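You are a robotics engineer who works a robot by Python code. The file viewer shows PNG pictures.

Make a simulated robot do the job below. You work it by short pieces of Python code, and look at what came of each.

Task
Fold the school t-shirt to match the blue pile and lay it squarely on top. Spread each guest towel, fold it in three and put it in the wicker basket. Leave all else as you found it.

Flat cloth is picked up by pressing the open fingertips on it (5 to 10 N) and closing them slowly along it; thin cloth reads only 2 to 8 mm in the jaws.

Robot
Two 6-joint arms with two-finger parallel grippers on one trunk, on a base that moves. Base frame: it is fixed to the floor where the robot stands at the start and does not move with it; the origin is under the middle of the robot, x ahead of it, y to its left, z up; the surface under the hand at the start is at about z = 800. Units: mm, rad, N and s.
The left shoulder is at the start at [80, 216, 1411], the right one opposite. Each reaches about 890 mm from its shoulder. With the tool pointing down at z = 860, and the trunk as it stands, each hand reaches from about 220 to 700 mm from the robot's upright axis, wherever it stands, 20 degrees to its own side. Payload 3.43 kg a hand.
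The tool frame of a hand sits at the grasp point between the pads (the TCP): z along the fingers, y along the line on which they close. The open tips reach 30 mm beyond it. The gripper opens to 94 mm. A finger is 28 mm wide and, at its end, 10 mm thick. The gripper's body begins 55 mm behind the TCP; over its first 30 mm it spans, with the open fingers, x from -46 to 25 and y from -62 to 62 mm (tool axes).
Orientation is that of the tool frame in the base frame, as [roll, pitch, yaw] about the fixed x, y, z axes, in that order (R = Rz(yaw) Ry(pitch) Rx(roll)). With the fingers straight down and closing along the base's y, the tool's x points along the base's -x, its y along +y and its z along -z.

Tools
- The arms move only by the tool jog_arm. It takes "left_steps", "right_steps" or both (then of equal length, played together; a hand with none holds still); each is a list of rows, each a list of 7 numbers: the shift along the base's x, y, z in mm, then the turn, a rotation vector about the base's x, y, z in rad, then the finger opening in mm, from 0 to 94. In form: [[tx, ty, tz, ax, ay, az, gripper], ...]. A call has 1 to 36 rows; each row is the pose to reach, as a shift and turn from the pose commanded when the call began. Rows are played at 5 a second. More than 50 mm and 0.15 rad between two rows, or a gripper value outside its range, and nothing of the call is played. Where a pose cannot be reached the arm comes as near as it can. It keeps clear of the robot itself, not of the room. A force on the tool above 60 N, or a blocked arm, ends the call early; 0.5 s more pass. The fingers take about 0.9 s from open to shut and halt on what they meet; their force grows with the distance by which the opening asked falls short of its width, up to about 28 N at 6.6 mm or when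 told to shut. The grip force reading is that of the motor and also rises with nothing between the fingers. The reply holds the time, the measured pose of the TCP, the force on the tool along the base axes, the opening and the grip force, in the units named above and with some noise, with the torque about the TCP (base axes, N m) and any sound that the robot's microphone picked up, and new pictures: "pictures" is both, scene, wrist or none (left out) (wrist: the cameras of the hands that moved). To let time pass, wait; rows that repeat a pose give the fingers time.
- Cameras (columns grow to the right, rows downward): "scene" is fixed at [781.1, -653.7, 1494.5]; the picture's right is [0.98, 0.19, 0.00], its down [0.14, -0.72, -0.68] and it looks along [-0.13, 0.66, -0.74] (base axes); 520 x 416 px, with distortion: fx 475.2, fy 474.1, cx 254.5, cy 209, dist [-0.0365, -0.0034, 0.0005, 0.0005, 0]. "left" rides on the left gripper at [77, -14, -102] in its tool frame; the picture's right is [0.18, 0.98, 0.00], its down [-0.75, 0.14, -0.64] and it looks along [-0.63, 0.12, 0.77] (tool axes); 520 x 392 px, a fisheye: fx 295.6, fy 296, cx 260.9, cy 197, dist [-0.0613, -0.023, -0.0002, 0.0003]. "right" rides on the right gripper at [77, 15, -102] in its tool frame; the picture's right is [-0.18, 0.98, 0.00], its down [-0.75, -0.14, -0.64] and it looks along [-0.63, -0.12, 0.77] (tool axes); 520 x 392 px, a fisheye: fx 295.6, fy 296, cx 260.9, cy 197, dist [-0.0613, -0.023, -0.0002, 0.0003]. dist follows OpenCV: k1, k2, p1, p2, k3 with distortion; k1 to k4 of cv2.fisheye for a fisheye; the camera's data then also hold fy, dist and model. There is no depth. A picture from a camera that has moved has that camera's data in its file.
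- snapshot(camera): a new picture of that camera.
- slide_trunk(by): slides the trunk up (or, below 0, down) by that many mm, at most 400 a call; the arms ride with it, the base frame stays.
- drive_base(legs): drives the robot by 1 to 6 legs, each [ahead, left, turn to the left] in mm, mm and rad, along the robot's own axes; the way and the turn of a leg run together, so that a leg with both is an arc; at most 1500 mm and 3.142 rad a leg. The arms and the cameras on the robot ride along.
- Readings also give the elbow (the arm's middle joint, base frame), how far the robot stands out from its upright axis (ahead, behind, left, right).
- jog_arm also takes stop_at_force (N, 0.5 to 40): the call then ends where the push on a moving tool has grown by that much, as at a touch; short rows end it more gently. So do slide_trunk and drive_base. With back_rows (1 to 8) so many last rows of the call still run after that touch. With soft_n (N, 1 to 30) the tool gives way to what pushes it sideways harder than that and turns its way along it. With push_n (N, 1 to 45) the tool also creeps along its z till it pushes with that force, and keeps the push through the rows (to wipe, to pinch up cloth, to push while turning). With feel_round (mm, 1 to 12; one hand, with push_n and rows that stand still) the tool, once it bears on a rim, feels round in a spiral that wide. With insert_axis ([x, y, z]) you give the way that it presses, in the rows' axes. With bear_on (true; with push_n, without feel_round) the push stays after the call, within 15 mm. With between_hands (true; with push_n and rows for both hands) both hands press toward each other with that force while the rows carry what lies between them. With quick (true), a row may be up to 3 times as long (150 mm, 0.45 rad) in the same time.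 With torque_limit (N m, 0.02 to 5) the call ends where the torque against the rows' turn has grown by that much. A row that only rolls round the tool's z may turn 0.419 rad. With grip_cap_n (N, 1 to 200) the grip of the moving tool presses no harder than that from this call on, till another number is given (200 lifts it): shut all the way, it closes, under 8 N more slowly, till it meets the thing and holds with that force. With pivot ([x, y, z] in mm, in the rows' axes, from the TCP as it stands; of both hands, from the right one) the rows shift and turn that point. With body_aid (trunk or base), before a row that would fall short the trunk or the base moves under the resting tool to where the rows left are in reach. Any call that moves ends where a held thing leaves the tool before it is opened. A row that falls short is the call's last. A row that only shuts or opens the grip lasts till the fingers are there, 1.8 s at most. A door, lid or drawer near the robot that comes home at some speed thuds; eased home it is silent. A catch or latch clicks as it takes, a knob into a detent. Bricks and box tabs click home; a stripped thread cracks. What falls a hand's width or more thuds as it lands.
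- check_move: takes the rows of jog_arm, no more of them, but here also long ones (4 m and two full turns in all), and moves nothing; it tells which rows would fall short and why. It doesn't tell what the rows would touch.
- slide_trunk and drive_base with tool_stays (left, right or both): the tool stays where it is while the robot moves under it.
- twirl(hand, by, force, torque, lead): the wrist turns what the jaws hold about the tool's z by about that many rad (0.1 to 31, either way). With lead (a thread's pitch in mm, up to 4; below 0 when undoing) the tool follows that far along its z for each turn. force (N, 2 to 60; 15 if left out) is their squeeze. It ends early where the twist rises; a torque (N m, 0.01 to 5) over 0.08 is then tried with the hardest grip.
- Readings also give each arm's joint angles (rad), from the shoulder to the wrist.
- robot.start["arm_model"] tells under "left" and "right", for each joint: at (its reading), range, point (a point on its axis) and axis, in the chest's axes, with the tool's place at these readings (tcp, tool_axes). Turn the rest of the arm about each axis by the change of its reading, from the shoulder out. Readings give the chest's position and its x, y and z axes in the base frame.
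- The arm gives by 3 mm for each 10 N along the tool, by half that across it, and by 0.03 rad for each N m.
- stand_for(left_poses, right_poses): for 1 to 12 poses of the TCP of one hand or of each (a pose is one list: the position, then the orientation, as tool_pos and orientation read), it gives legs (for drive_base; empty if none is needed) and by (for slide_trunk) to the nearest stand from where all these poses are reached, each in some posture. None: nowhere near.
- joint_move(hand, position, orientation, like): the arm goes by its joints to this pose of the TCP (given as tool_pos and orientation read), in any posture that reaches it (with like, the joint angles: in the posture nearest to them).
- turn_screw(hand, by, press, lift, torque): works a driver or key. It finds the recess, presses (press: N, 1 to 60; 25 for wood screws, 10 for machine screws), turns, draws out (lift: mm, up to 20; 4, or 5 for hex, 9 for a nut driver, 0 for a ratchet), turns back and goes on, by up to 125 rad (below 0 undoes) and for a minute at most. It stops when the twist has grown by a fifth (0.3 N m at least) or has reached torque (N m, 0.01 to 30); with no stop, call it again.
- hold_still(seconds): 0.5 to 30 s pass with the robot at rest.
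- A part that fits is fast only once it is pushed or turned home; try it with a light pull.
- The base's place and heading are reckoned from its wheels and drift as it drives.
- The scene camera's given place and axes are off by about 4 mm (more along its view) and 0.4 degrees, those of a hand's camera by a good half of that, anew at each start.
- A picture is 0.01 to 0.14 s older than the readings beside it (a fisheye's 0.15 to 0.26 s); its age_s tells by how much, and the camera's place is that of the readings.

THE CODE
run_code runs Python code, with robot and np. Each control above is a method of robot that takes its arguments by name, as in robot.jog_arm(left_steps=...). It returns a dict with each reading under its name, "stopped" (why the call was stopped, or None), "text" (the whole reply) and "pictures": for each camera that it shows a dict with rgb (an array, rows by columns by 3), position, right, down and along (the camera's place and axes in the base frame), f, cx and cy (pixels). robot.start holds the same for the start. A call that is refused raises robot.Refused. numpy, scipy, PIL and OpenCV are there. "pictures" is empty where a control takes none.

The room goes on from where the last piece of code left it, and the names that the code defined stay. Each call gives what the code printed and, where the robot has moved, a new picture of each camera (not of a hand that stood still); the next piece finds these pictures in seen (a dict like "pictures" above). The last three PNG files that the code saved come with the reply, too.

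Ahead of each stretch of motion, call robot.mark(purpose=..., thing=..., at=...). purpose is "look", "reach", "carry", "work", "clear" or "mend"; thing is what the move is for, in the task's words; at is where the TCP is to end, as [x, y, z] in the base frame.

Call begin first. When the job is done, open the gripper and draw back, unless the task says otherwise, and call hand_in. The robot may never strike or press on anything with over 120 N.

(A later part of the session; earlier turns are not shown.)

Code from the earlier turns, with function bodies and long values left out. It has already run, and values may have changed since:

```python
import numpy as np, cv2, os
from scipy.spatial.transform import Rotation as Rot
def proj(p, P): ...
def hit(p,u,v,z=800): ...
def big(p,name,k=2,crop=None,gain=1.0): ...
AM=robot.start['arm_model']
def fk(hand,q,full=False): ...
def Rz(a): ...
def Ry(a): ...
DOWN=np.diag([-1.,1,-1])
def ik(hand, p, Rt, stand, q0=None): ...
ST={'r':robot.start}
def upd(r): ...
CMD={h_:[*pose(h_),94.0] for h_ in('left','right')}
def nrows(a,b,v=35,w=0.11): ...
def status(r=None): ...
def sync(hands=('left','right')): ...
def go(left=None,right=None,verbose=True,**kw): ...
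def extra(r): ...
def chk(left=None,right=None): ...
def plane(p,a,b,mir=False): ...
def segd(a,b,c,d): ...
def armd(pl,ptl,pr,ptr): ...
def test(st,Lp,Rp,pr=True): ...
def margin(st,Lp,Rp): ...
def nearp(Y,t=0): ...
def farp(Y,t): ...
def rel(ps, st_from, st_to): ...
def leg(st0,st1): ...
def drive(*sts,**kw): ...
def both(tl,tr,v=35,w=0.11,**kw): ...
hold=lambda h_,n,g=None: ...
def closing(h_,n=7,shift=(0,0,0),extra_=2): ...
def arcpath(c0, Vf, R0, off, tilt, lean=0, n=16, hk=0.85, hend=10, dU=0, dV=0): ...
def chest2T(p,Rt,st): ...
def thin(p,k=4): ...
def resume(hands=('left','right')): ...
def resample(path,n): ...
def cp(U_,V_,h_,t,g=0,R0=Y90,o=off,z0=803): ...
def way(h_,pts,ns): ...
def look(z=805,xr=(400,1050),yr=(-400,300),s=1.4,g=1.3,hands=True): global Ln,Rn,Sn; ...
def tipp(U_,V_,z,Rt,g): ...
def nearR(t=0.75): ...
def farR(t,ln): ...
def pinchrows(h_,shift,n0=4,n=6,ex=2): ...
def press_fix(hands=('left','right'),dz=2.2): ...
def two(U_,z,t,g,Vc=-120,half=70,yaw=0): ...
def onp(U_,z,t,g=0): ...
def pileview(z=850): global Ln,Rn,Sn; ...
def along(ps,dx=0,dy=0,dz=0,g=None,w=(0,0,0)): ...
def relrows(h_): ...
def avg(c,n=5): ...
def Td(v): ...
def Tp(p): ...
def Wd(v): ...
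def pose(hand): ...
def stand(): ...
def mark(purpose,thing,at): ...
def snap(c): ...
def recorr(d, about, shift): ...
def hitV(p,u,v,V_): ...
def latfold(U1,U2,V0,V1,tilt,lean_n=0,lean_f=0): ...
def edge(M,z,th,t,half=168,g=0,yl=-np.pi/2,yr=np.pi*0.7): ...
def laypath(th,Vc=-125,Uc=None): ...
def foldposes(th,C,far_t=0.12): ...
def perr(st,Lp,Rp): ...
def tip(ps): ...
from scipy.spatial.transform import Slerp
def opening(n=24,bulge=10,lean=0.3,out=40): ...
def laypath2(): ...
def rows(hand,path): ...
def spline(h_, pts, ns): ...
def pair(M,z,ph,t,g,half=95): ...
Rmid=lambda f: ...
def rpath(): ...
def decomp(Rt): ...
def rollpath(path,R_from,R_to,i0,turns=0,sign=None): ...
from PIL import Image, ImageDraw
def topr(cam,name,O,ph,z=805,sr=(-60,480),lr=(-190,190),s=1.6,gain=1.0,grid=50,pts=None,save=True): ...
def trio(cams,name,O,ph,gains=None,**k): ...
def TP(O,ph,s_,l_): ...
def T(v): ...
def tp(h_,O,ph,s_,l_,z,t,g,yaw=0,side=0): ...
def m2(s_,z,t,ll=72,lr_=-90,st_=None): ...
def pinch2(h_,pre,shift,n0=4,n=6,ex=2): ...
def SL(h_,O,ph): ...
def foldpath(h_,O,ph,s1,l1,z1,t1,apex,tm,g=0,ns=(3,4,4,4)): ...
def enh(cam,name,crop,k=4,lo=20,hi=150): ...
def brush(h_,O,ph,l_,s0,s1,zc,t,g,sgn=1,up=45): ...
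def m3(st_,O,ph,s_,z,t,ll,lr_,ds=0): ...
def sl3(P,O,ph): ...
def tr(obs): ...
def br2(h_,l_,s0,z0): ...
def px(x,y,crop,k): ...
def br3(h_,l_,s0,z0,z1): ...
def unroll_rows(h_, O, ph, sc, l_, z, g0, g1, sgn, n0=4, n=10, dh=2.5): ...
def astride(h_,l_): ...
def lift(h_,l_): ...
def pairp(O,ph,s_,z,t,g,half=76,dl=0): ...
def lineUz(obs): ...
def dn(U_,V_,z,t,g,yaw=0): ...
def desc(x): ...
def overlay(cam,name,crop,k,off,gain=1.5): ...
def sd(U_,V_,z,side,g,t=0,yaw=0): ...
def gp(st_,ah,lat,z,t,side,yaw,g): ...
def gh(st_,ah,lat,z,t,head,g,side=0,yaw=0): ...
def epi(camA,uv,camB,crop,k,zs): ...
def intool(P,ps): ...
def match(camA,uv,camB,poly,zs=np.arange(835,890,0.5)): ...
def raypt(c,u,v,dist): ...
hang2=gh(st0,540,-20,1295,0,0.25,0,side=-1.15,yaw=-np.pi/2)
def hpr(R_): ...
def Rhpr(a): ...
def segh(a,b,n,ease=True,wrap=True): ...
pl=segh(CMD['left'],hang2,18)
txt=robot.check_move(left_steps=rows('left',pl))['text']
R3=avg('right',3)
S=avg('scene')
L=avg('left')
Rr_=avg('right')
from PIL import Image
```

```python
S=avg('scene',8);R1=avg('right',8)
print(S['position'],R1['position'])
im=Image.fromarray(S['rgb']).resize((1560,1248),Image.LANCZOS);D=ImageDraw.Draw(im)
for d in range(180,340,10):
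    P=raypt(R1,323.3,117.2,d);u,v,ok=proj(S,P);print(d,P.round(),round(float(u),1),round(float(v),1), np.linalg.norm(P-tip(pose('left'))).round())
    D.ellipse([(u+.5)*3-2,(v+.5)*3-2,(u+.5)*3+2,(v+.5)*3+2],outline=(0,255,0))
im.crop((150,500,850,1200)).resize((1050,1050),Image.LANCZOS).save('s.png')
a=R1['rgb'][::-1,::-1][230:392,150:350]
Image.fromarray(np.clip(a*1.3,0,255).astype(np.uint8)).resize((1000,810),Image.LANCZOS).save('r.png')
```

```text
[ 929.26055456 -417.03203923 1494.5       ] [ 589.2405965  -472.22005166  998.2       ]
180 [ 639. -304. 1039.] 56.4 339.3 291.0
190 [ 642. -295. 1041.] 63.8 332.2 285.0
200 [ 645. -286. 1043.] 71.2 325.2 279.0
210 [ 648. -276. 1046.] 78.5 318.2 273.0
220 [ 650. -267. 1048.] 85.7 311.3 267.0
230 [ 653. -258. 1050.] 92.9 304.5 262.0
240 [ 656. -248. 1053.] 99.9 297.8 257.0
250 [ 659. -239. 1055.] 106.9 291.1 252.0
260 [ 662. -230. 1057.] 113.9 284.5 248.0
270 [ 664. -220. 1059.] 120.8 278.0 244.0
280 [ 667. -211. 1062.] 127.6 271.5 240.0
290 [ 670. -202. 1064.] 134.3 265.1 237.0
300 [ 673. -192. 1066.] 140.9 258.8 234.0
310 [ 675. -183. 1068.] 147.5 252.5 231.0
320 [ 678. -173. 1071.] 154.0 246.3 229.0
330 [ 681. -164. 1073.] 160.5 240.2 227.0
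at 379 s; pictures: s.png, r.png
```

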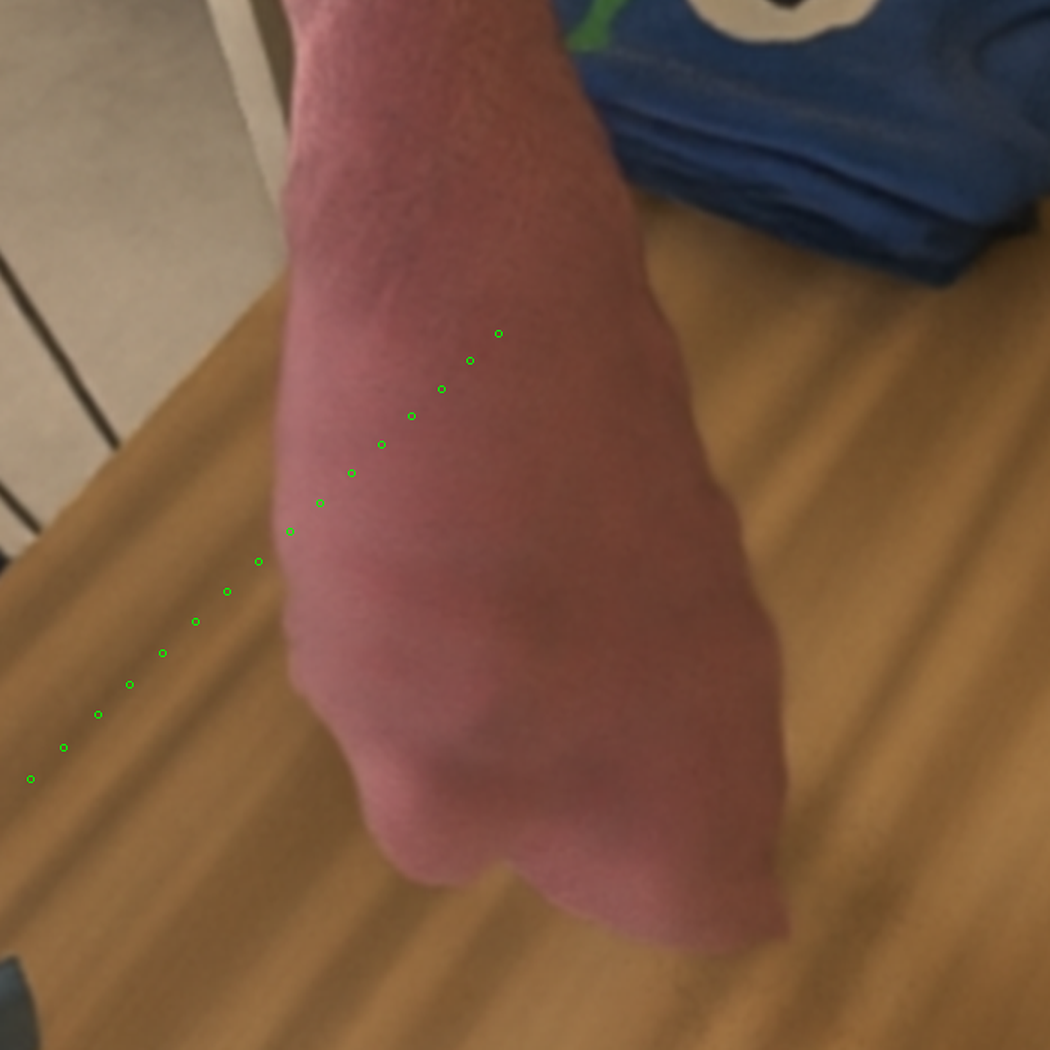

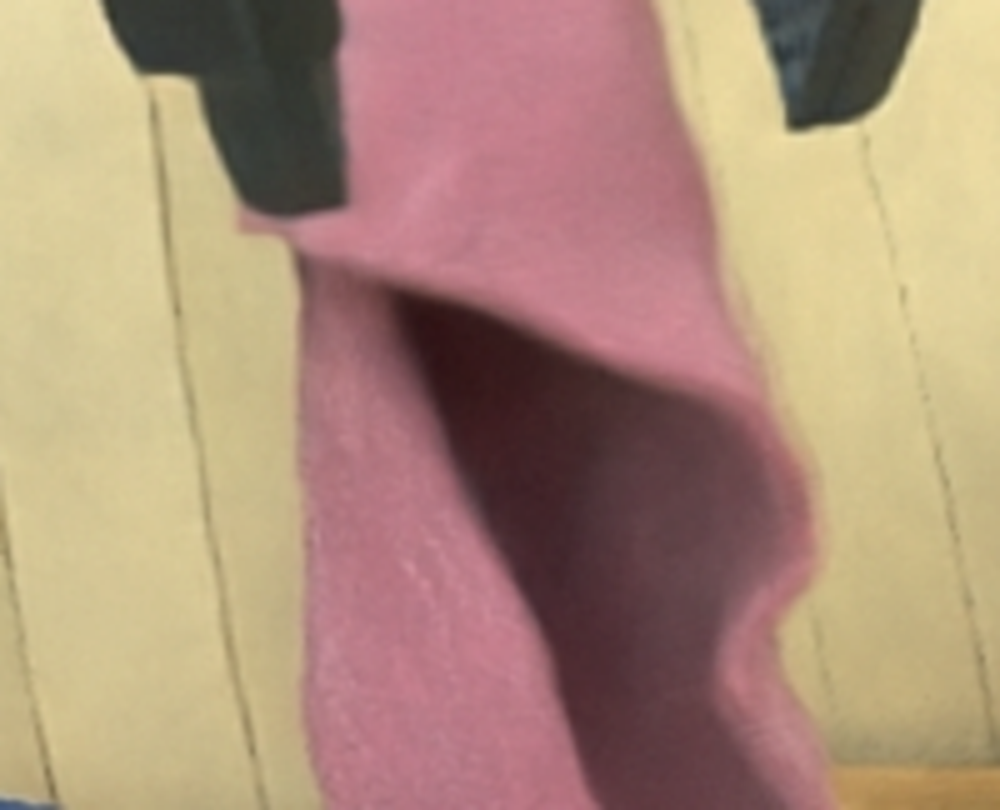

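```python
seq=[]
for i in range(10):
    a=snap('right');b=snap('scene');seq.append((a,b))
def pinkmask(im):
    im=im.astype(float);return (im[...,0]>im[...,1]*1.25)&(im[...,2]>im[...,1]*0.85)&(im[...,0]>50)
for a,b in seq:
    m=pinkmask(a['rgb']);m2=pinkmask(b['rgb'])
    xs=np.where(m[60])[0];xs=xs[(xs>150)&(xs<380)];x2=np.where(m2[300,:260])[0]
    print(xs.min(),xs.max(),x2.min(),x2.max())
a,b=seq[-1]
g=b['rgb'].astype(float);g=np.mean([s[1]['rgb'].astype(float) for s in seq[-4:]],0)
c=g[200:390,95:240]; c=(c-c.mean((0,1)))*3+128
Image.fromarray(np.clip(c,0,255).astype(np.uint8)).resize((145*6,190*6),Image.BICUBIC).save('s.png')
Image.fromarray(np.clip(a['rgb'][::-1,::-1][130:392,120:380]*1.2,0,255).astype(np.uint8)).resize((1040,1048),Image.LANCZOS).save('r.png')
```

```text
198 307 118 166
198 306 118 166
198 306 118 162
198 306 117 161
199 306 117 157
199 306 117 159
199 306 117 161
200 306 117 159
201 306 117 160
201 306 116 156
at 382 s; pictures: s.png, r.png
```

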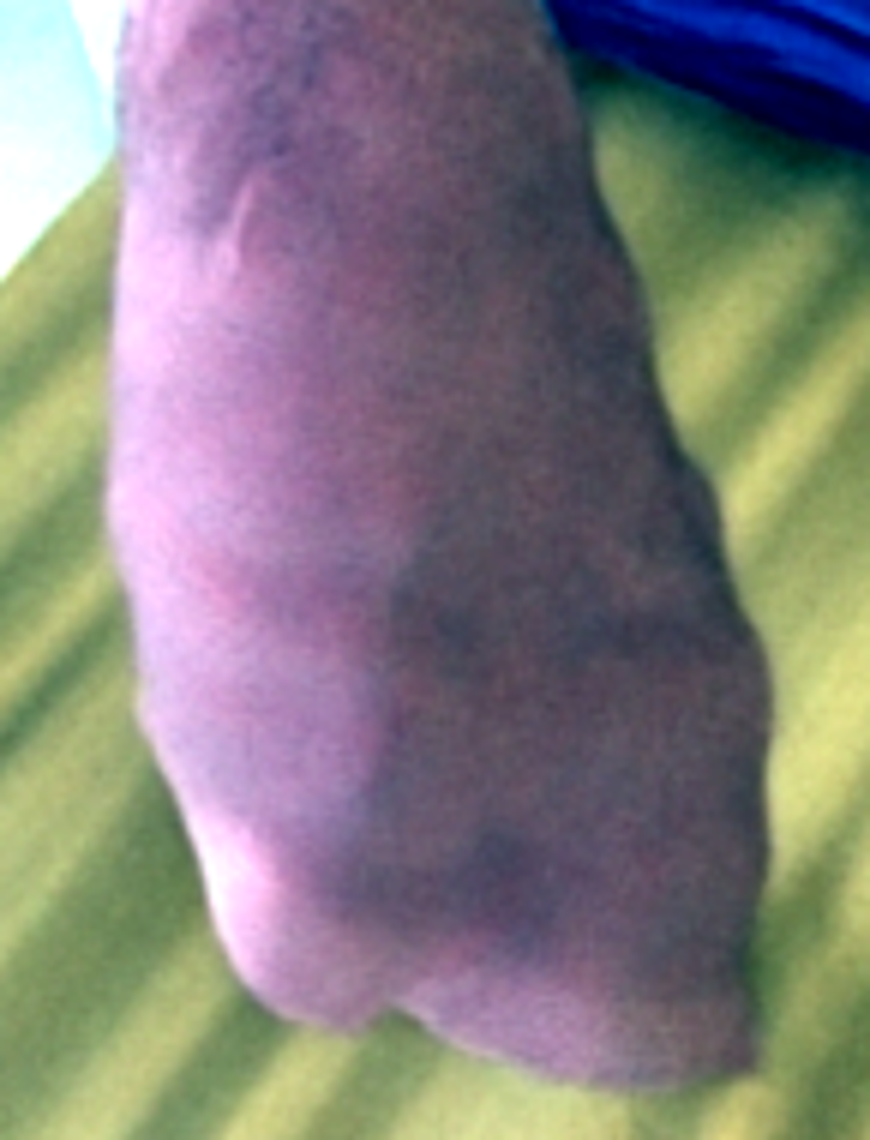

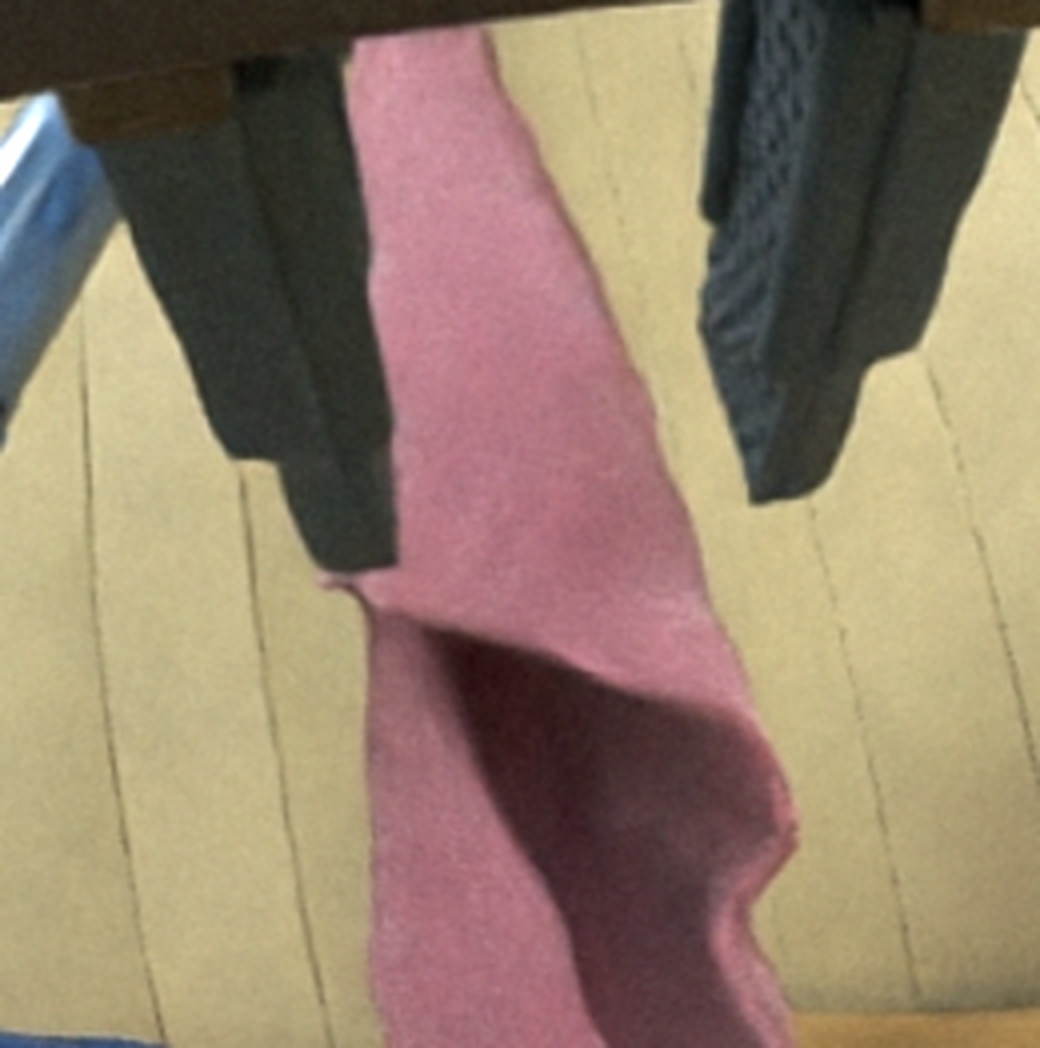

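```python
a,b=seq[-1]
sil=[px(x,y,(95,200),6) for x,y in [(118,200),(112,380),(108,510),(135,650),(140,720),(200,850),(230,960),(300,1020),(350,1030),(390,1000),(500,1060),(650,1090),(755,1065)]]
sil=np.array(sil)
def matchd(camA,uv,camB,poly,ds=np.arange(120,400,1.)):
    out=[]
    for d in ds:
        P=raypt(camA,*uv,d); q=np.array(proj(camB,P)[:2],float); dm=1e9
        for a_,b_ in zip(poly[:-1],poly[1:]):
            t_=np.clip((q-a_)@(b_-a_)/((b_-a_)@(b_-a_)),0,1); dm=min(dm,np.linalg.norm(q-a_-t_*(b_-a_)))
        out.append((dm,d,P,q))
    return min(out,key=lambda x:x[0])
prev=None
for X,Y in [(325,580),(380,608),(440,625),(560,660),(650,695),(750,720),(790,800),(790,850),(740,905),(720,940),(790,1040)]:
    x,y=px(X,Y,(120,130),4);uv=(519-x,391-y)
    dm,d,P,q=matchd(a,uv,b,sil)
    print((X,Y),round(dm,1),d,P.round(),q.round(),np.linalg.norm(P-tip(pose('left'))).round(), None if prev is None else np.linalg.norm(P-prev).round());prev=P
```

```text
(325, 580) 0.2 256.0 [ 665. -234. 1055.] [114. 290.] 250.0 None
(380, 608) 0.1 248.0 [ 673. -244. 1046.] [116. 304.] 258.0 15.0
(440, 625) 0.3 240.0 [ 681. -254. 1040.] [117. 318.] 265.0 15.0
(560, 660) 0.4 236.0 [ 700. -266. 1028.] [127. 339.] 277.0 25.0
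(650, 695) 0.4 231.0 [ 712. -278. 1018.] [132. 357.] 290.0 20.0
(750, 720) 0.3 241.0 [ 733. -279. 1009.] [149. 371.] 298.0 23.0
(790, 800) 0.3 263.0 [ 750. -265.  990.] [172. 373.] 314.0 30.0
(790, 850) 0.2 267.0 [ 751. -261.  978.] [176. 375.] 325.0 12.0
(740, 905) 0.1 262.0 [ 737. -258.  968.] [168. 371.] 333.0 17.0
(720, 940) 0.1 262.0 [ 731. -255.  961.] [166. 370.] 339.0 9.0
(790, 1040) 0.2 295.0 [ 756. -240.  926.] [194. 380.] 373.0 46.0
at 382 s; pictures: none, as the robot has not moved
```

```python
sync();CMD['left'][2]=0;CMD['right'][2]=42
L0=CMD['left'];ang=np.radians(58)
Lt=tipp(765,-185,1297,Rz(ang)@L0[1],0)
off=Rz(ang)@np.array([-58,-41,-240.]);P3p=tip(Lt)+off;print(P3p)
hd=np.radians(-34)+ang
Rg=Rhpr([hd,1.25,0]);pre=P3p-Rg[:,2]*85
Rt_=tipp(*pre,Rg,42);print(pre,hd)
n=16
def ease(u): return u-np.sin(2*np.pi*u)/(2*np.pi)
def segt(a,b,n,e=ease):
    sl=Slerp([0,1],Rot.from_matrix([a[1],b[1]]));out=[]
    for i in range(1,n+1):
        u=e(i/n);R_=sl(min(1,max(0,u))).as_matrix();out.append([tip(a)+(tip(b)-tip(a))*u-R_[:,2]*30,R_,a[2]+(b[2]-a[2])*u])
    return out
Lp=segt(L0,Lt,n);Rp=segt(CMD['right'],Rt_,n)
print(robot.check_move(left_steps=rows('left',Lp),right_steps=rows('right',Rp))['text'])
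st=stand();q=np.array(ST['r']['right_joint angles']);ql=np.array(ST['r']['left_joint angles'])
for a_,b_ in zip(Lp[::3],Rp[::3]):
    q,e,_=ik('right',b_[0],b_[1],st,q);ql,el,_=ik('left',a_[0],a_[1],st,ql);print(q.round(2),round(e,1),ql.round(2),round(el,1))
print(AM['right']['range'])
```

```text
[ 769.03465462 -255.91347941 1057.        ]
[ 695.3447046  -288.72235898 1083.8024008 ] 0.4188790204786391
every row is in reach
[ 0.47 -0.01  0.    1.86  1.36 -1.67 -1.31] 0.0 [-0.05  0.59  0.    2.06  1.11 -1.81 -0.48] 0.0
[ 0.45 -0.05  0.    1.92  1.34 -1.6  -1.27] 0.0 [-0.06  0.56  0.    2.12  1.03 -1.78 -0.43] 0.0
[ 0.36 -0.16  0.    2.08  1.2  -1.36 -1.13] 0.0 [-0.15  0.5   0.    2.26  0.72 -1.72 -0.27] 0.0
[ 0.15 -0.26  0.    2.24  0.88 -1.03 -0.83] 0.0 [-0.32  0.47  0.    2.35  0.23 -1.68 -0.08] 0.0
[-0.03 -0.29  0.    2.3   0.53 -0.87 -0.5 ] 0.0 [-0.45  0.48  0.    2.33 -0.09 -1.66  0.03] 0.0
[-0.07 -0.29  0.    2.31  0.46 -0.85 -0.43] 0.0 [-0.47  0.48  0.    2.32 -0.15 -1.66  0.05] 0.0
[[-0.95, 1.8675], [-1.15192, 2.16421], [0.0, 0.0], [0.3, 2.56563], [-2.86234, 2.86234], [-2.00713, 2.00713], [-3.00197, 3.00197]]
at 382 s; pictures: scene
```

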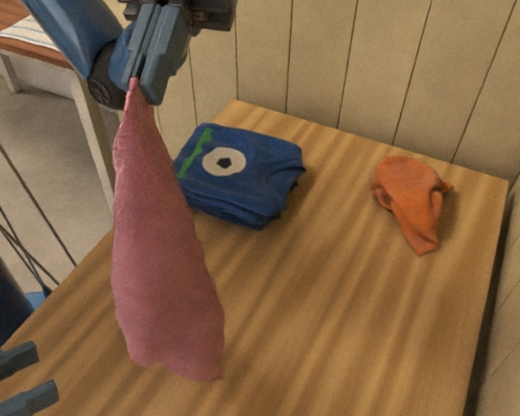

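```python
mark('reach','pink guest towel',Rt_[0])
r=go(Lp,Rp)
import time
def views(k=4):
    S=avg('scene',k);R1=avg('right',k)
    Image.fromarray(S['rgb']).resize((1040,832),Image.LANCZOS).save('s.png')
    Image.fromarray(np.clip(R1['rgb'][::-1,::-1]*1.2,0,255).astype(np.uint8)).resize((1040,784),Image.LANCZOS).save('r.png')
    return S,R1
time.sleep(1.5)
S,R1=views()
```

```text
t=386.2 stop=None stand=[ 178.35 -178.88   -0.   1409.1 ]
 left: p=[ 738.6 -179.6 1309.1] z=[ 0.87 -0.28 -0.41] y=[ 0.31  0.95 -0.  ] F=[ 4.3  1.3 -0.5] w=2.7 gf=21.0 q=[-0.49  0.48  0.    2.33 -0.16 -1.67  0.06]
 right: p=[ 668.9 -303.  1093.1] z=[ 0.87  0.39 -0.31] y=[-0.41  0.91 -0.  ] F=[ 1.8 -3.3  0.6] w=41.1 gf=0.1 q=[-0.04 -0.3   0.    2.32  0.48 -0.85 -0.46]
  >> left joints allow a turn about the tool's z of: [2.967, -2.793]
  >> right joints allow a turn about the tool's z of: [3.316, -2.443]
  >> stops so far: 1
at 387 s; pictures: scene, right, left, s.png, r.png
```

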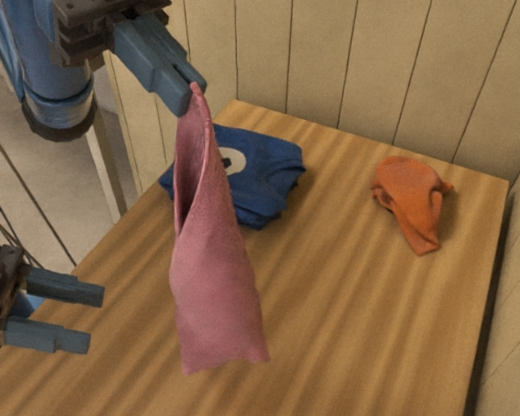

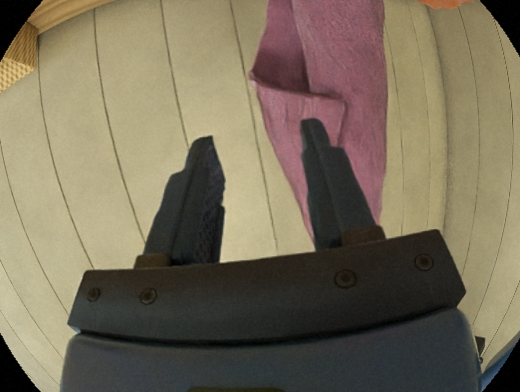

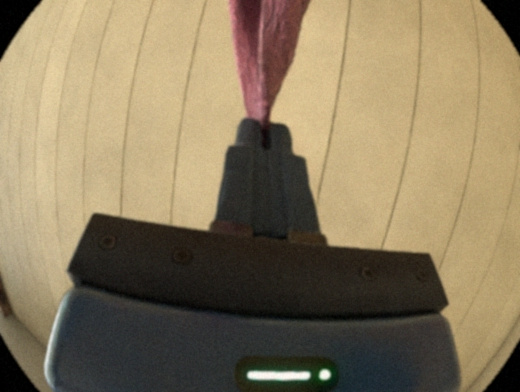

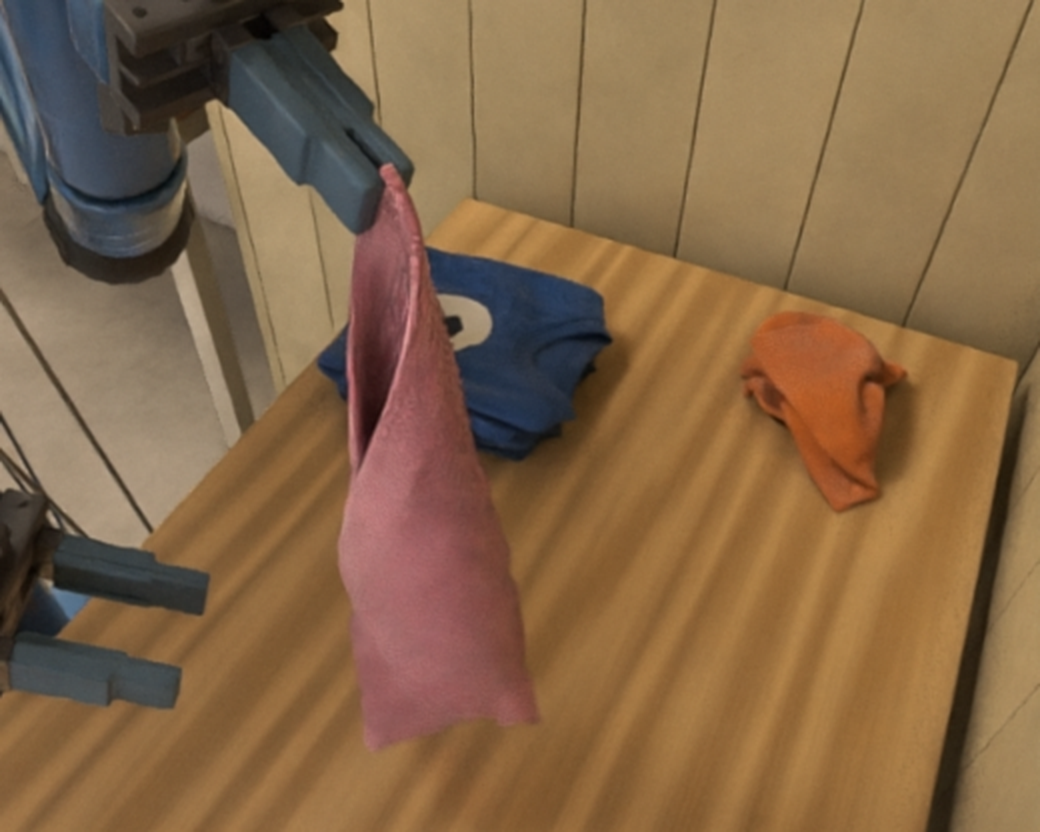

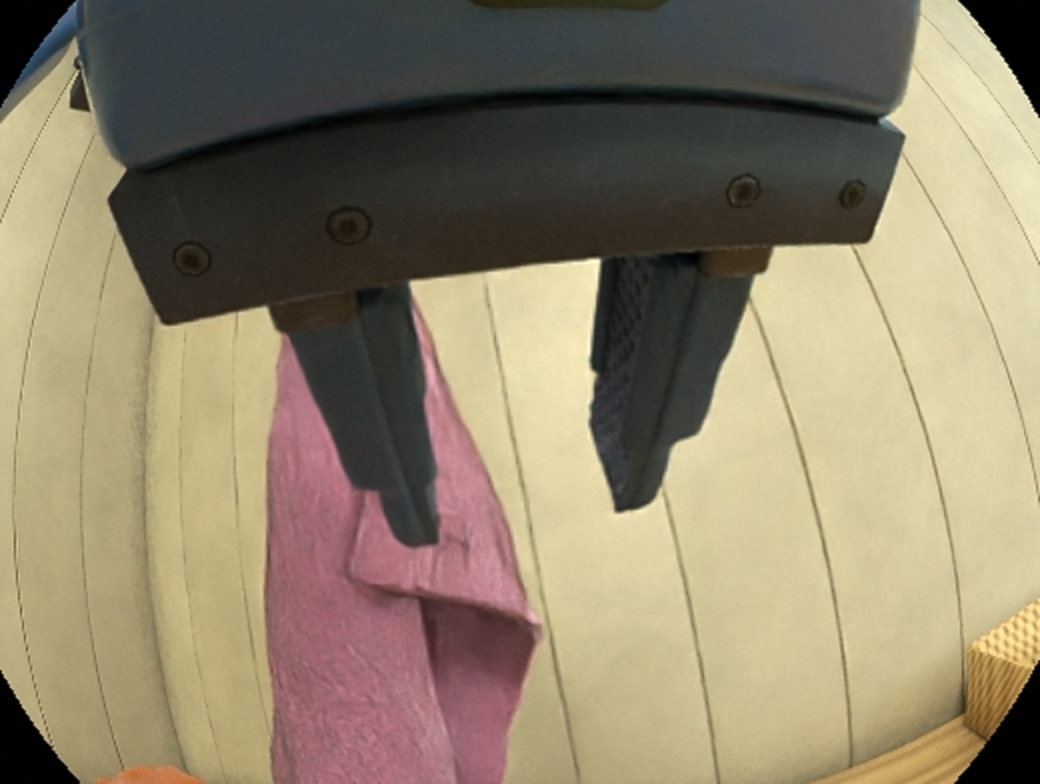

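```python
S=avg('scene',6);R1=avg('right',6)
g=S['rgb'].astype(float)
c=g[190:390,150:290]; c=(c-c.mean((0,1)))*2.2+128
Image.fromarray(np.clip(c,0,255).astype(np.uint8)).resize((140*5,200*5),Image.BICUBIC).save('s.png')
Image.fromarray(np.clip(R1['rgb'][::-1,::-1][192:392,110:310]*1.2,0,255).astype(np.uint8)).resize((1000,1000),Image.LANCZOS).save('r.png')
```

```text
at 387 s; pictures: s.png, r.png
```

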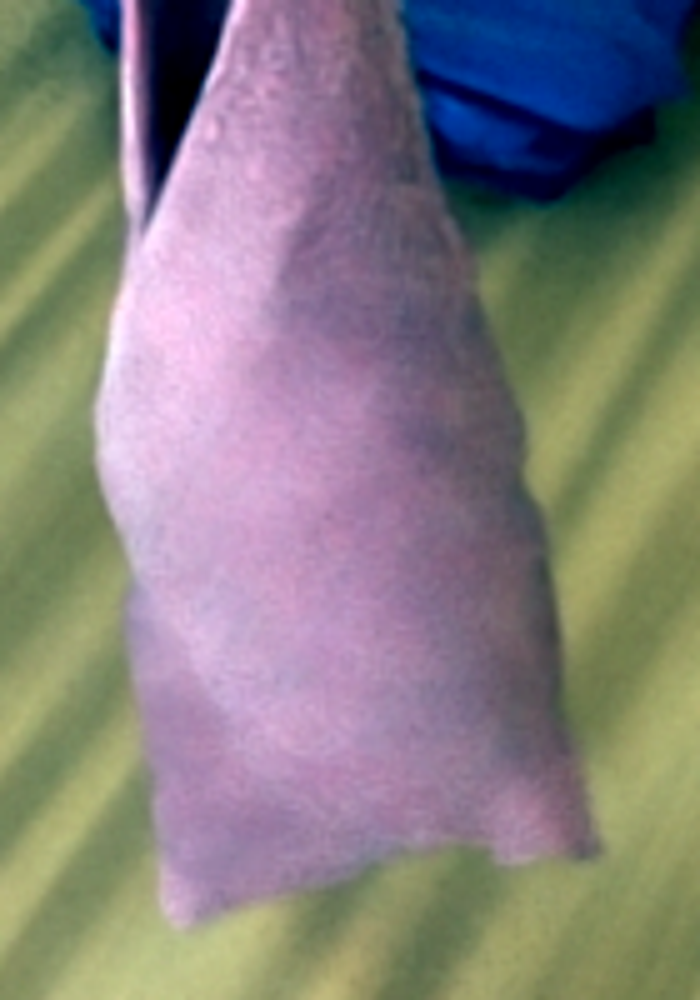

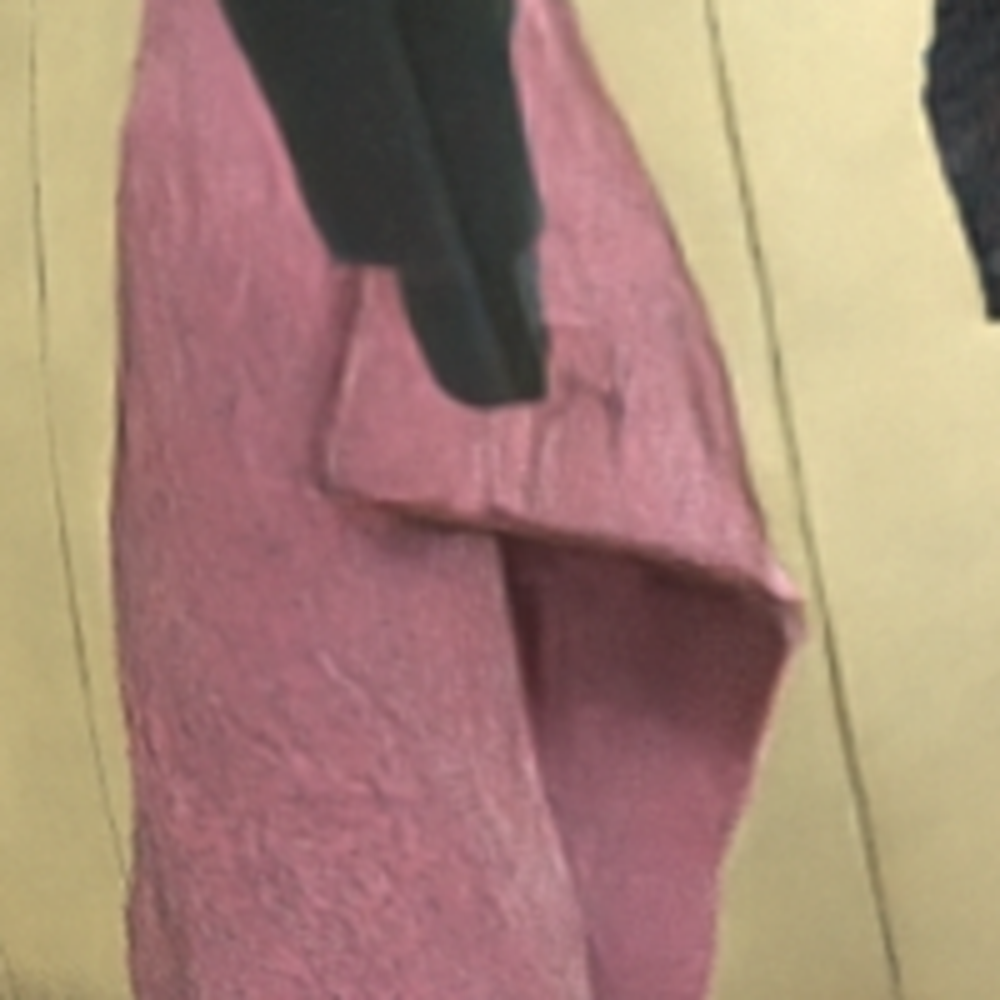

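```python
sil=np.array([px(x,y,(150,190),5) for x,y in [(140,250),(112,330),(98,420),(100,470),(135,570),(190,660),(250,750),(300,775)]])
def ruv(X,Y,crop,k):
    x,y=px(X,Y,crop,k);return (519-x,391-y)
prev=None
for X,Y in [(360,270),(325,480),(400,505),(500,520),(600,545),(700,572),(790,610)]:
    uv=ruv(X,Y,(110,192),5)
    dm,d,P,q=matchd(R1,uv,S,sil)
    print((X,Y),round(dm,1),d,P.round(),((q-[150,190])*5).round(),np.linalg.norm(P-tip(pose('left'))).round(), None if prev is None else np.linalg.norm(P-prev).round());prev=P
sil2=np.array([px(x,y,(150,190),5) for x,y in [(145,100),(140,250),(128,600),(160,800),(170,920)]])
for X,Y in [(500,545),(525,720),(585,940)]:
    uv=ruv(X,Y,(110,192),5)
    dm,d,P,q=matchd(R1,uv,S,sil2)
    print('long',(X,Y),round(dm,1),d,P.round(),((q-[150,190])*5).round(),np.linalg.norm(P-tip(pose('left'))).round())
for d in range(180,260,10):
    P=raypt(R1,*ruv(325,480,(110,192),5),d);print(d,P.round(),((np.array(proj(S,P)[:2])-[150,190])*5).round(),np.linalg.norm(P-tip(pose('left'))).round())
print(R1['position'])
```

```text
(360, 270) 0.2 224.0 [ 734. -218. 1104.] [ 96. 438.] 198.0 None
(325, 480) 0.2 217.0 [ 727. -212. 1072.] [106. 488.] 229.0 33.0
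(400, 505) 0.4 219.0 [ 735. -219. 1068.] [121. 541.] 233.0 12.0
(500, 520) 0.2 226.0 [ 749. -228. 1064.] [157. 609.] 237.0 17.0
(600, 545) 0.4 237.0 [ 766. -235. 1059.] [209. 686.] 243.0 19.0
(700, 572) 0.7 256.0 [ 789. -242. 1052.] [296. 776.] 252.0 26.0
(790, 610) 17.9 256.0 [ 794. -255. 1042.] [287. 862.] 265.0 17.0
long (500, 545) 0.4 220.0 [ 743. -230. 1060.] [131. 617.] 241.0
long (525, 720) 0.1 219.0 [ 742. -230. 1033.] [139. 678.] 268.0
long (585, 940) 0.2 224.0 [ 742. -232.  997.] [154. 765.] 304.0
180 [ 697. -233. 1069.] [-68. 521.] 242.0
190 [ 705. -227. 1069.] [-21. 512.] 238.0
200 [ 713. -222. 1070.] [ 26. 503.] 234.0
210 [ 721. -216. 1071.] [ 73. 494.] 231.0
220 [ 729. -210. 1072.] [120. 486.] 228.0
230 [ 737. -204. 1073.] [167. 477.] 226.0
240 [ 745. -198. 1074.] [214. 468.] 224.0
250 [ 754. -192. 1075.] [261. 459.] 222.0
[ 552.54228286 -338.94787236 1051.4       ]
at 387 s; pictures: none, as the robot has not moved
```

```python
sil=np.array([px(x,y,(150,190),5) for x,y in [(140,250),(112,330),(98,420),(100,470),(135,570),(128,600),(150,760),(165,900),(185,925),(400,850),(490,845),(500,862),(600,855)]])
prev=None
for X,Y in [(360,270),(325,480),(400,505),(500,520),(600,545),(700,572),(790,610),(745,780),(715,980)]:
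    uv=ruv(X,Y,(110,192),5)
    dm,d,P,q=matchd(R1,uv,S,sil)
    print((X,Y),round(dm,1),d,P.round(),((q-[150,190])*5).round(),np.linalg.norm(P-tip(pose('left'))).round(), None if prev is None else np.linalg.norm(P-prev).round());prev=P
S0=S;R0=R1
# old views for the flap's length
```

```text
(360, 270) 0.2 224.0 [ 734. -218. 1104.] [ 96. 438.] 198.0 None
(325, 480) 0.2 217.0 [ 727. -212. 1072.] [106. 488.] 229.0 33.0
(400, 505) 0.4 219.0 [ 735. -219. 1068.] [121. 541.] 233.0 12.0
(500, 520) 0.0 220.0 [ 744. -230. 1064.] [128. 611.] 238.0 15.0
(600, 545) 0.5 223.0 [ 753. -241. 1058.] [140. 686.] 245.0 16.0
(700, 572) 0.0 226.0 [ 762. -253. 1052.] [149. 765.] 254.0 16.0
(790, 610) 0.1 266.0 [ 804. -251. 1042.] [337. 869.] 265.0 43.0
(745, 780) 0.2 266.0 [ 796. -240. 1012.] [342. 869.] 291.0 33.0
(715, 980) 0.1 261.0 [ 780. -234.  977.] [300. 882.] 324.0 39.0
at 387 s; pictures: none, as the robot has not moved
```

```python
r=upd(robot.hold_still(seconds=5))
S,R1=views()
```

```text
at 392 s; pictures: scene, s.png, r.png
```

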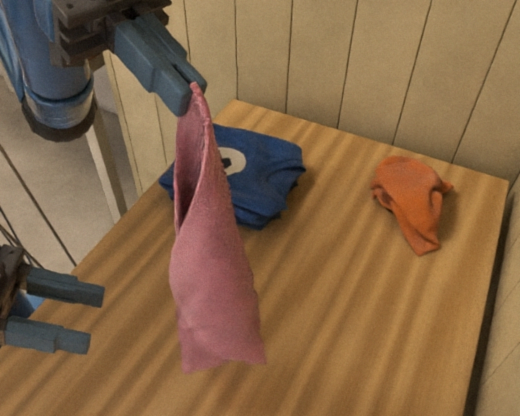

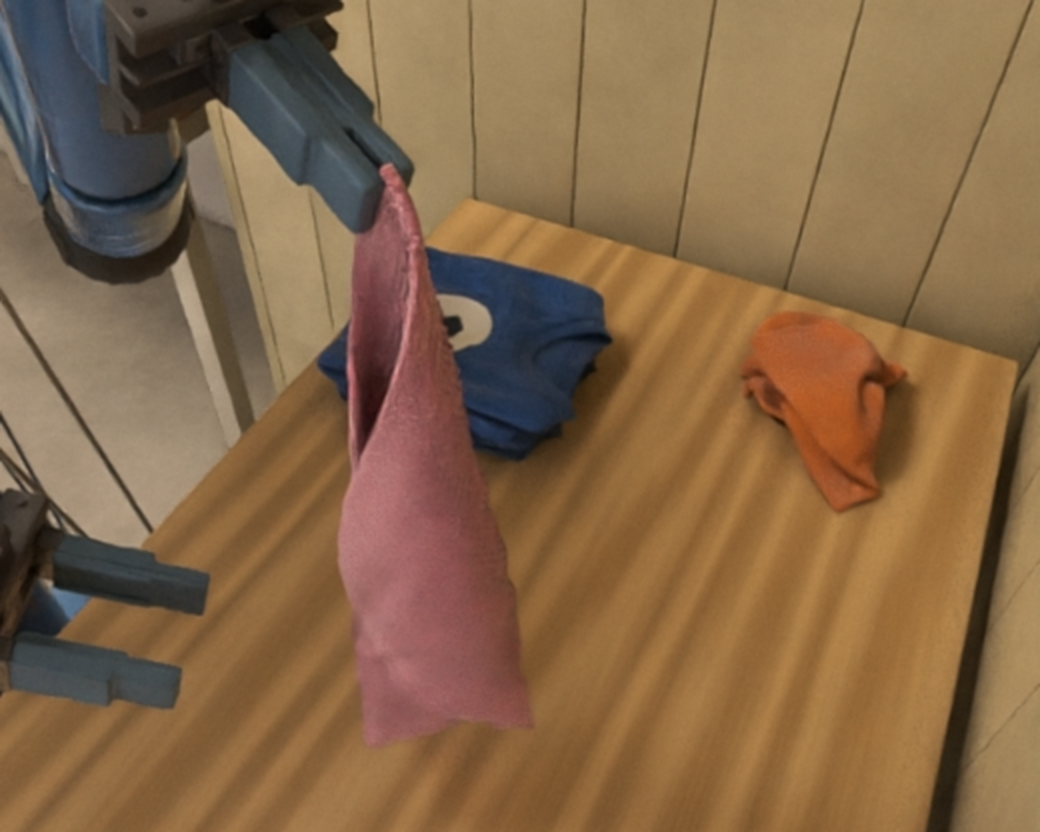

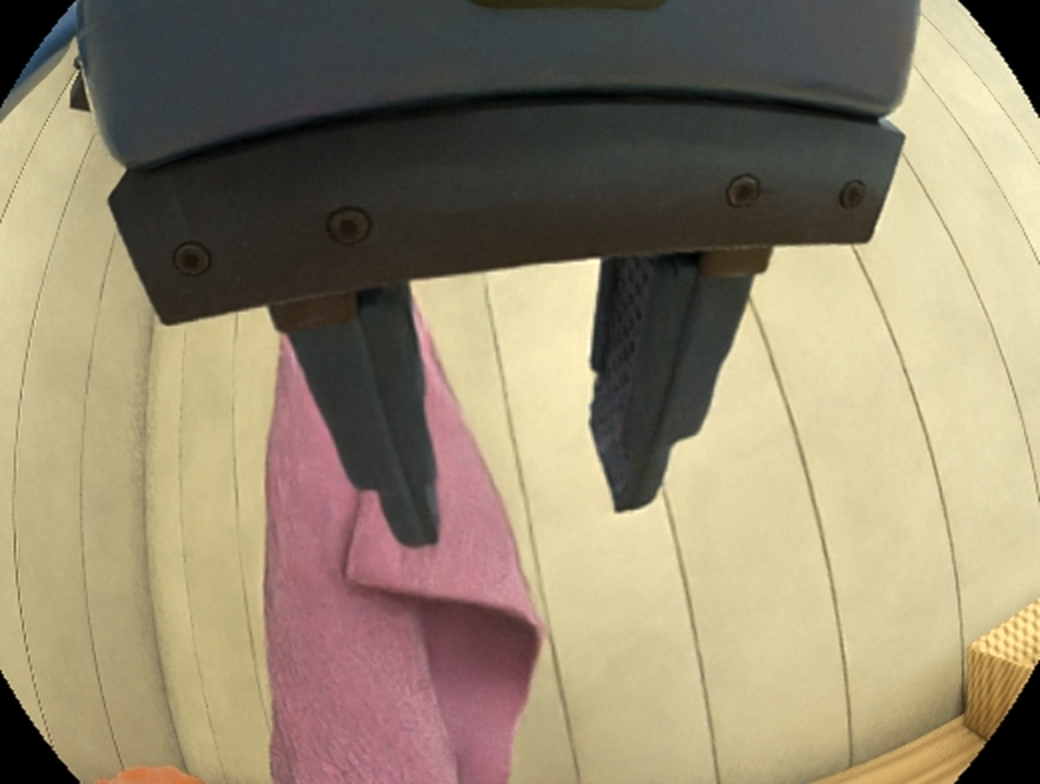

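```python
P3=np.array([727,-212,1071.]);e_=np.array([np.cos(-0.87),np.sin(-0.87),0]);m_=np.array([-e_[1],e_[0],0]);print(m_)
st=stand();q0=np.array(ST['r']['right_joint angles'])
for t in (2.2,2.35,2.5):
  for lean in (0,0.25):
    Rs=Rot.from_rotvec(m_*lean).as_matrix()@Rhpr([0.70,t,np.pi/2])
    for nm,G in (('pre',P3+22*e_-35*m_+[0,0,-55]),('in',P3+22*e_+5*m_+[0,0,-35]),('up',P3+26*e_+5*m_+[0,0,25])):
        ps=tipp(*G,Rs,50);q,e,pts=ik('right',ps[0],ps[1],st,q0)
        print(t,lean,nm,q.round(2),round(e,1),Rs[:,2].round(2),[p.round() for p in pts[3:]])
```

```text
[0.76432894 0.64482655 0.        ]
2.2 0 pre [-0.07  0.01  0.    1.11 -0.53  1.23 -0.97] 0.0 [0.62 0.52 0.59] [array([ 299., -392., 1047.]), array([ 375., -387.,  970.]), array([ 569., -374.,  878.]), array([ 612., -337.,  919.])]
2.2 0 in [-0.14  0.08  0.    1.11 -0.49  1.14 -0.99] 0.0 [0.62 0.52 0.59] [array([ 322., -386., 1051.]), array([ 401., -375.,  978.]), array([ 600., -348.,  898.]), array([ 643., -312.,  939.])]
2.2 0 up [-0.13  0.01  0.    1.39 -0.56  0.96 -0.86] 0.0 [0.62 0.52 0.59] [array([ 298., -390., 1047.]), array([ 391., -378.,  994.]), array([ 602., -351.,  958.]), array([ 646., -315.,  999.])]
2.2 0.25 pre [-0.16 -0.05  0.    1.2  -0.33  1.08 -0.89] 0.0 [0.71 0.41 0.57] [array([ 276., -392., 1045.]), array([ 353., -379.,  970.]), array([ 547., -348.,  882.]), array([ 597., -319.,  922.])]
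2.2 0.25 in [-0.23  0.02  0.    1.19 -0.29  1.   -0.93] 0.0 [0.71 0.41 0.57] [array([ 300., -385., 1048.]), array([ 380., -367.,  977.]), array([ 578., -322.,  902.]), array([ 628., -293.,  942.])]
2.2 0.25 up [-0.22 -0.04  0.    1.46 -0.35  0.81 -0.84] 0.0 [0.71 0.41 0.57] [array([ 279., -390., 1046.]), array([ 372., -370.,  994.]), array([ 580., -325.,  962.]), array([ 630., -296., 1002.])]
2.35 0 pre [-0.11  0.13  0.    0.86 -0.41  1.46 -1.08] 0.0 [0.54 0.46 0.7 ] [array([ 342., -386., 1055.]), array([ 407., -379.,  969.]), array([ 587., -359.,  851.]), array([ 625., -327.,  900.])]
2.35 0 in [-0.17  0.2   0.    0.85 -0.37  1.39 -1.11] 0.0 [0.54 0.46 0.7 ] [array([ 364., -376., 1061.]), array([ 433., -365.,  979.]), array([ 617., -333.,  871.]), array([ 655., -301.,  920.])]
2.35 0 up [-0.16  0.09  0.    1.2  -0.41  1.16 -1.  ] 0.0 [0.54 0.46 0.7 ] [array([ 328., -383., 1052.]), array([ 414., -369.,  989.]), array([ 620., -336.,  931.]), array([ 658., -304.,  980.])]
2.35 0.25 pre [-0.22  0.05  0.    0.99 -0.18  1.3  -1.01] 0.0 [0.66 0.33 0.68] [array([ 312., -383., 1049.]), array([ 379., -368.,  966.]), array([ 560., -328.,  856.]), array([ 606., -305.,  904.])]
2.35 0.25 in [-0.27  0.12  0.    0.98 -0.15  1.24 -1.05] 0.0 [0.66 0.33 0.68] [array([ 335., -373., 1054.]), array([ 406., -354.,  975.]), array([ 591., -302.,  876.]), array([ 637., -279.,  924.])]
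2.35 0.25 up [-0.26  0.03  0.    1.3  -0.17  1.01 -1.  ] 0.0 [0.66 0.33 0.68] [array([ 304., -382., 1048.]), array([ 391., -359.,  988.]), array([ 593., -305.,  936.]), array([ 639., -282.,  984.])]
2.5 0 pre [-0.15  0.35  0.    0.42 -0.33  1.79 -1.19] 0.0 [0.46 0.39 0.8 ] [array([ 415., -371., 1082.]), array([ 458., -364.,  983.]), array([ 607., -342.,  828.]), array([ 639., -315.,  884.])]
2.5 0 in [-0.21  0.44  0.    0.34 -0.29  1.76 -1.22] 0.0 [0.46 0.39 0.8 ] [array([ 443., -356., 1098.]), array([ 488., -347., 1000.]), array([ 637., -316.,  848.]), array([ 670., -289.,  904.])]
2.5 0 up [-0.2   0.2   0.    0.98 -0.3   1.39 -1.1 ] 0.0 [0.46 0.39 0.8 ] [array([ 365., -373., 1062.]), array([ 444., -358.,  989.]), array([ 640., -319.,  908.]), array([ 672., -292.,  964.])]
2.5 0.25 pre [-0.27  0.2   0.    0.7  -0.07  1.57 -1.08] 0.0 [0.59 0.23 0.78] [array([ 360., -366., 1061.]), array([ 414., -351.,  969.]), array([ 577., -306.,  834.]), array([ 618., -290.,  888.])]
2.5 0.25 in [-0.32  0.27  0.    0.67 -0.04  1.52 -1.12] 0.0 [0.59 0.23 0.78] [array([ 384., -353., 1070.]), array([ 441., -335.,  980.]), array([ 607., -281.,  854.]), array([ 648., -264.,  908.])]
2.5 0.25 up [-0.31  0.13  0.    1.1  -0.05  1.23 -1.09] 0.0 [0.59 0.23 0.78] [array([ 336., -370., 1055.]), array([ 416., -345.,  986.]), array([ 610., -284.,  914.]), array([ 651., -267.,  968.])]
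at 392 s; pictures: none, as the robot has not moved
```

```python
def fkT(h_,q,st):
    Rb=Rz(st[2]);o=np.array([st[0],st[1],st[3]]);a,b=fk(h_,q);return Rb@a+o,Rb@b
def jpath(h_,target,n,e=ease,q1=None,a=None,q0=None):
    # path that is straight in joint space, corrected to end exactly on both poses
    st=stand();a=a or CMD[h_]
    q0,_,_=ik(h_,a[0],a[1],st,np.array(ST['r'][h_+'_joint angles']) if q0 is None else q0)
    q1,err,_=ik(h_,target[0],target[1],st,q0 if q1 is None else q1)
    assert err<2,err
    out=[]
    for i in range(1,n+1):
        u=e(i/n);p,R_=fkT(h_,q0+(q1-q0)*u,st);out.append([p,R_,a[2]+(target[2]-a[2])*u])
    out[-1]=[np.array(target[0]),target[1],target[2]]
    return out
def steps(h_,pa):
    P=[CMD[h_]]+pa
    return round(max(np.linalg.norm(a[0]-b[0]) for a,b in zip(P[:-1],P[1:])),1),round(max(Rot.from_matrix(a[1]@b[1].T).magnitude() for a,b in zip(P[:-1],P[1:])),3)
def ease2(u): return 0.55*u+0.45*(0.5-0.5*np.cos(np.pi*u))
for z in (808,830,860): 
    P=hit(S,266,363,z);print(P.round(),np.linalg.norm(P-tip(CMD['left'])).round())
dz=np.array([0,0,60.])
Rs=Rot.from_rotvec(m_*0.15).as_matrix()@Rhpr([0.70,2.35,np.pi/2])
Gpre=P3+dz+22*e_-50*m_+[0,0,-60]
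n=19
Rp=jpath('right',tipp(*Gpre,Rs,50),n,e=ease2)
Lp=segt(CMD['left'],[CMD['left'][0]+dz,CMD['left'][1],0],12);Lp+=[Lp[-1]]*(n-12)
print(steps('right',Rp))
for p in Rp[::2]: print(tip(p).round(),((tip(p)-P3)@m_).round())
print(robot.check_move(left_steps=rows('left',Lp),right_steps=rows('right',Rp))['text'])
```

```text
[ 804. -131.  808.] 493.0
[ 808. -140.  830.] 471.0
[ 813. -153.  860.] 441.0
(np.float64(13.6), 0.116)
[ 706. -295. 1082.] -70.0
[ 729. -310. 1078.] -62.0
[ 752. -327. 1076.] -55.0
[ 769. -339. 1076.] -50.0
[ 778. -343. 1079.] -45.0
[ 776. -335. 1082.] -42.0
[ 764. -317. 1083.] -40.0
[ 745. -296. 1081.] -41.0
[ 723. -276. 1076.] -45.0
[ 703. -261. 1071.] -50.0
right hand would fall short: row 9, 10, 11, 12, 13, 14, 15, 16, 17, 18, 19 (row 9: the arm can't take that pose from this posture; short by 3.0 mm and 0.105 rad; another posture of the arm reaches the last pose; with body_aid the robot looks for a place from which the rows are in reach)
at 392 s; pictures: scene
```

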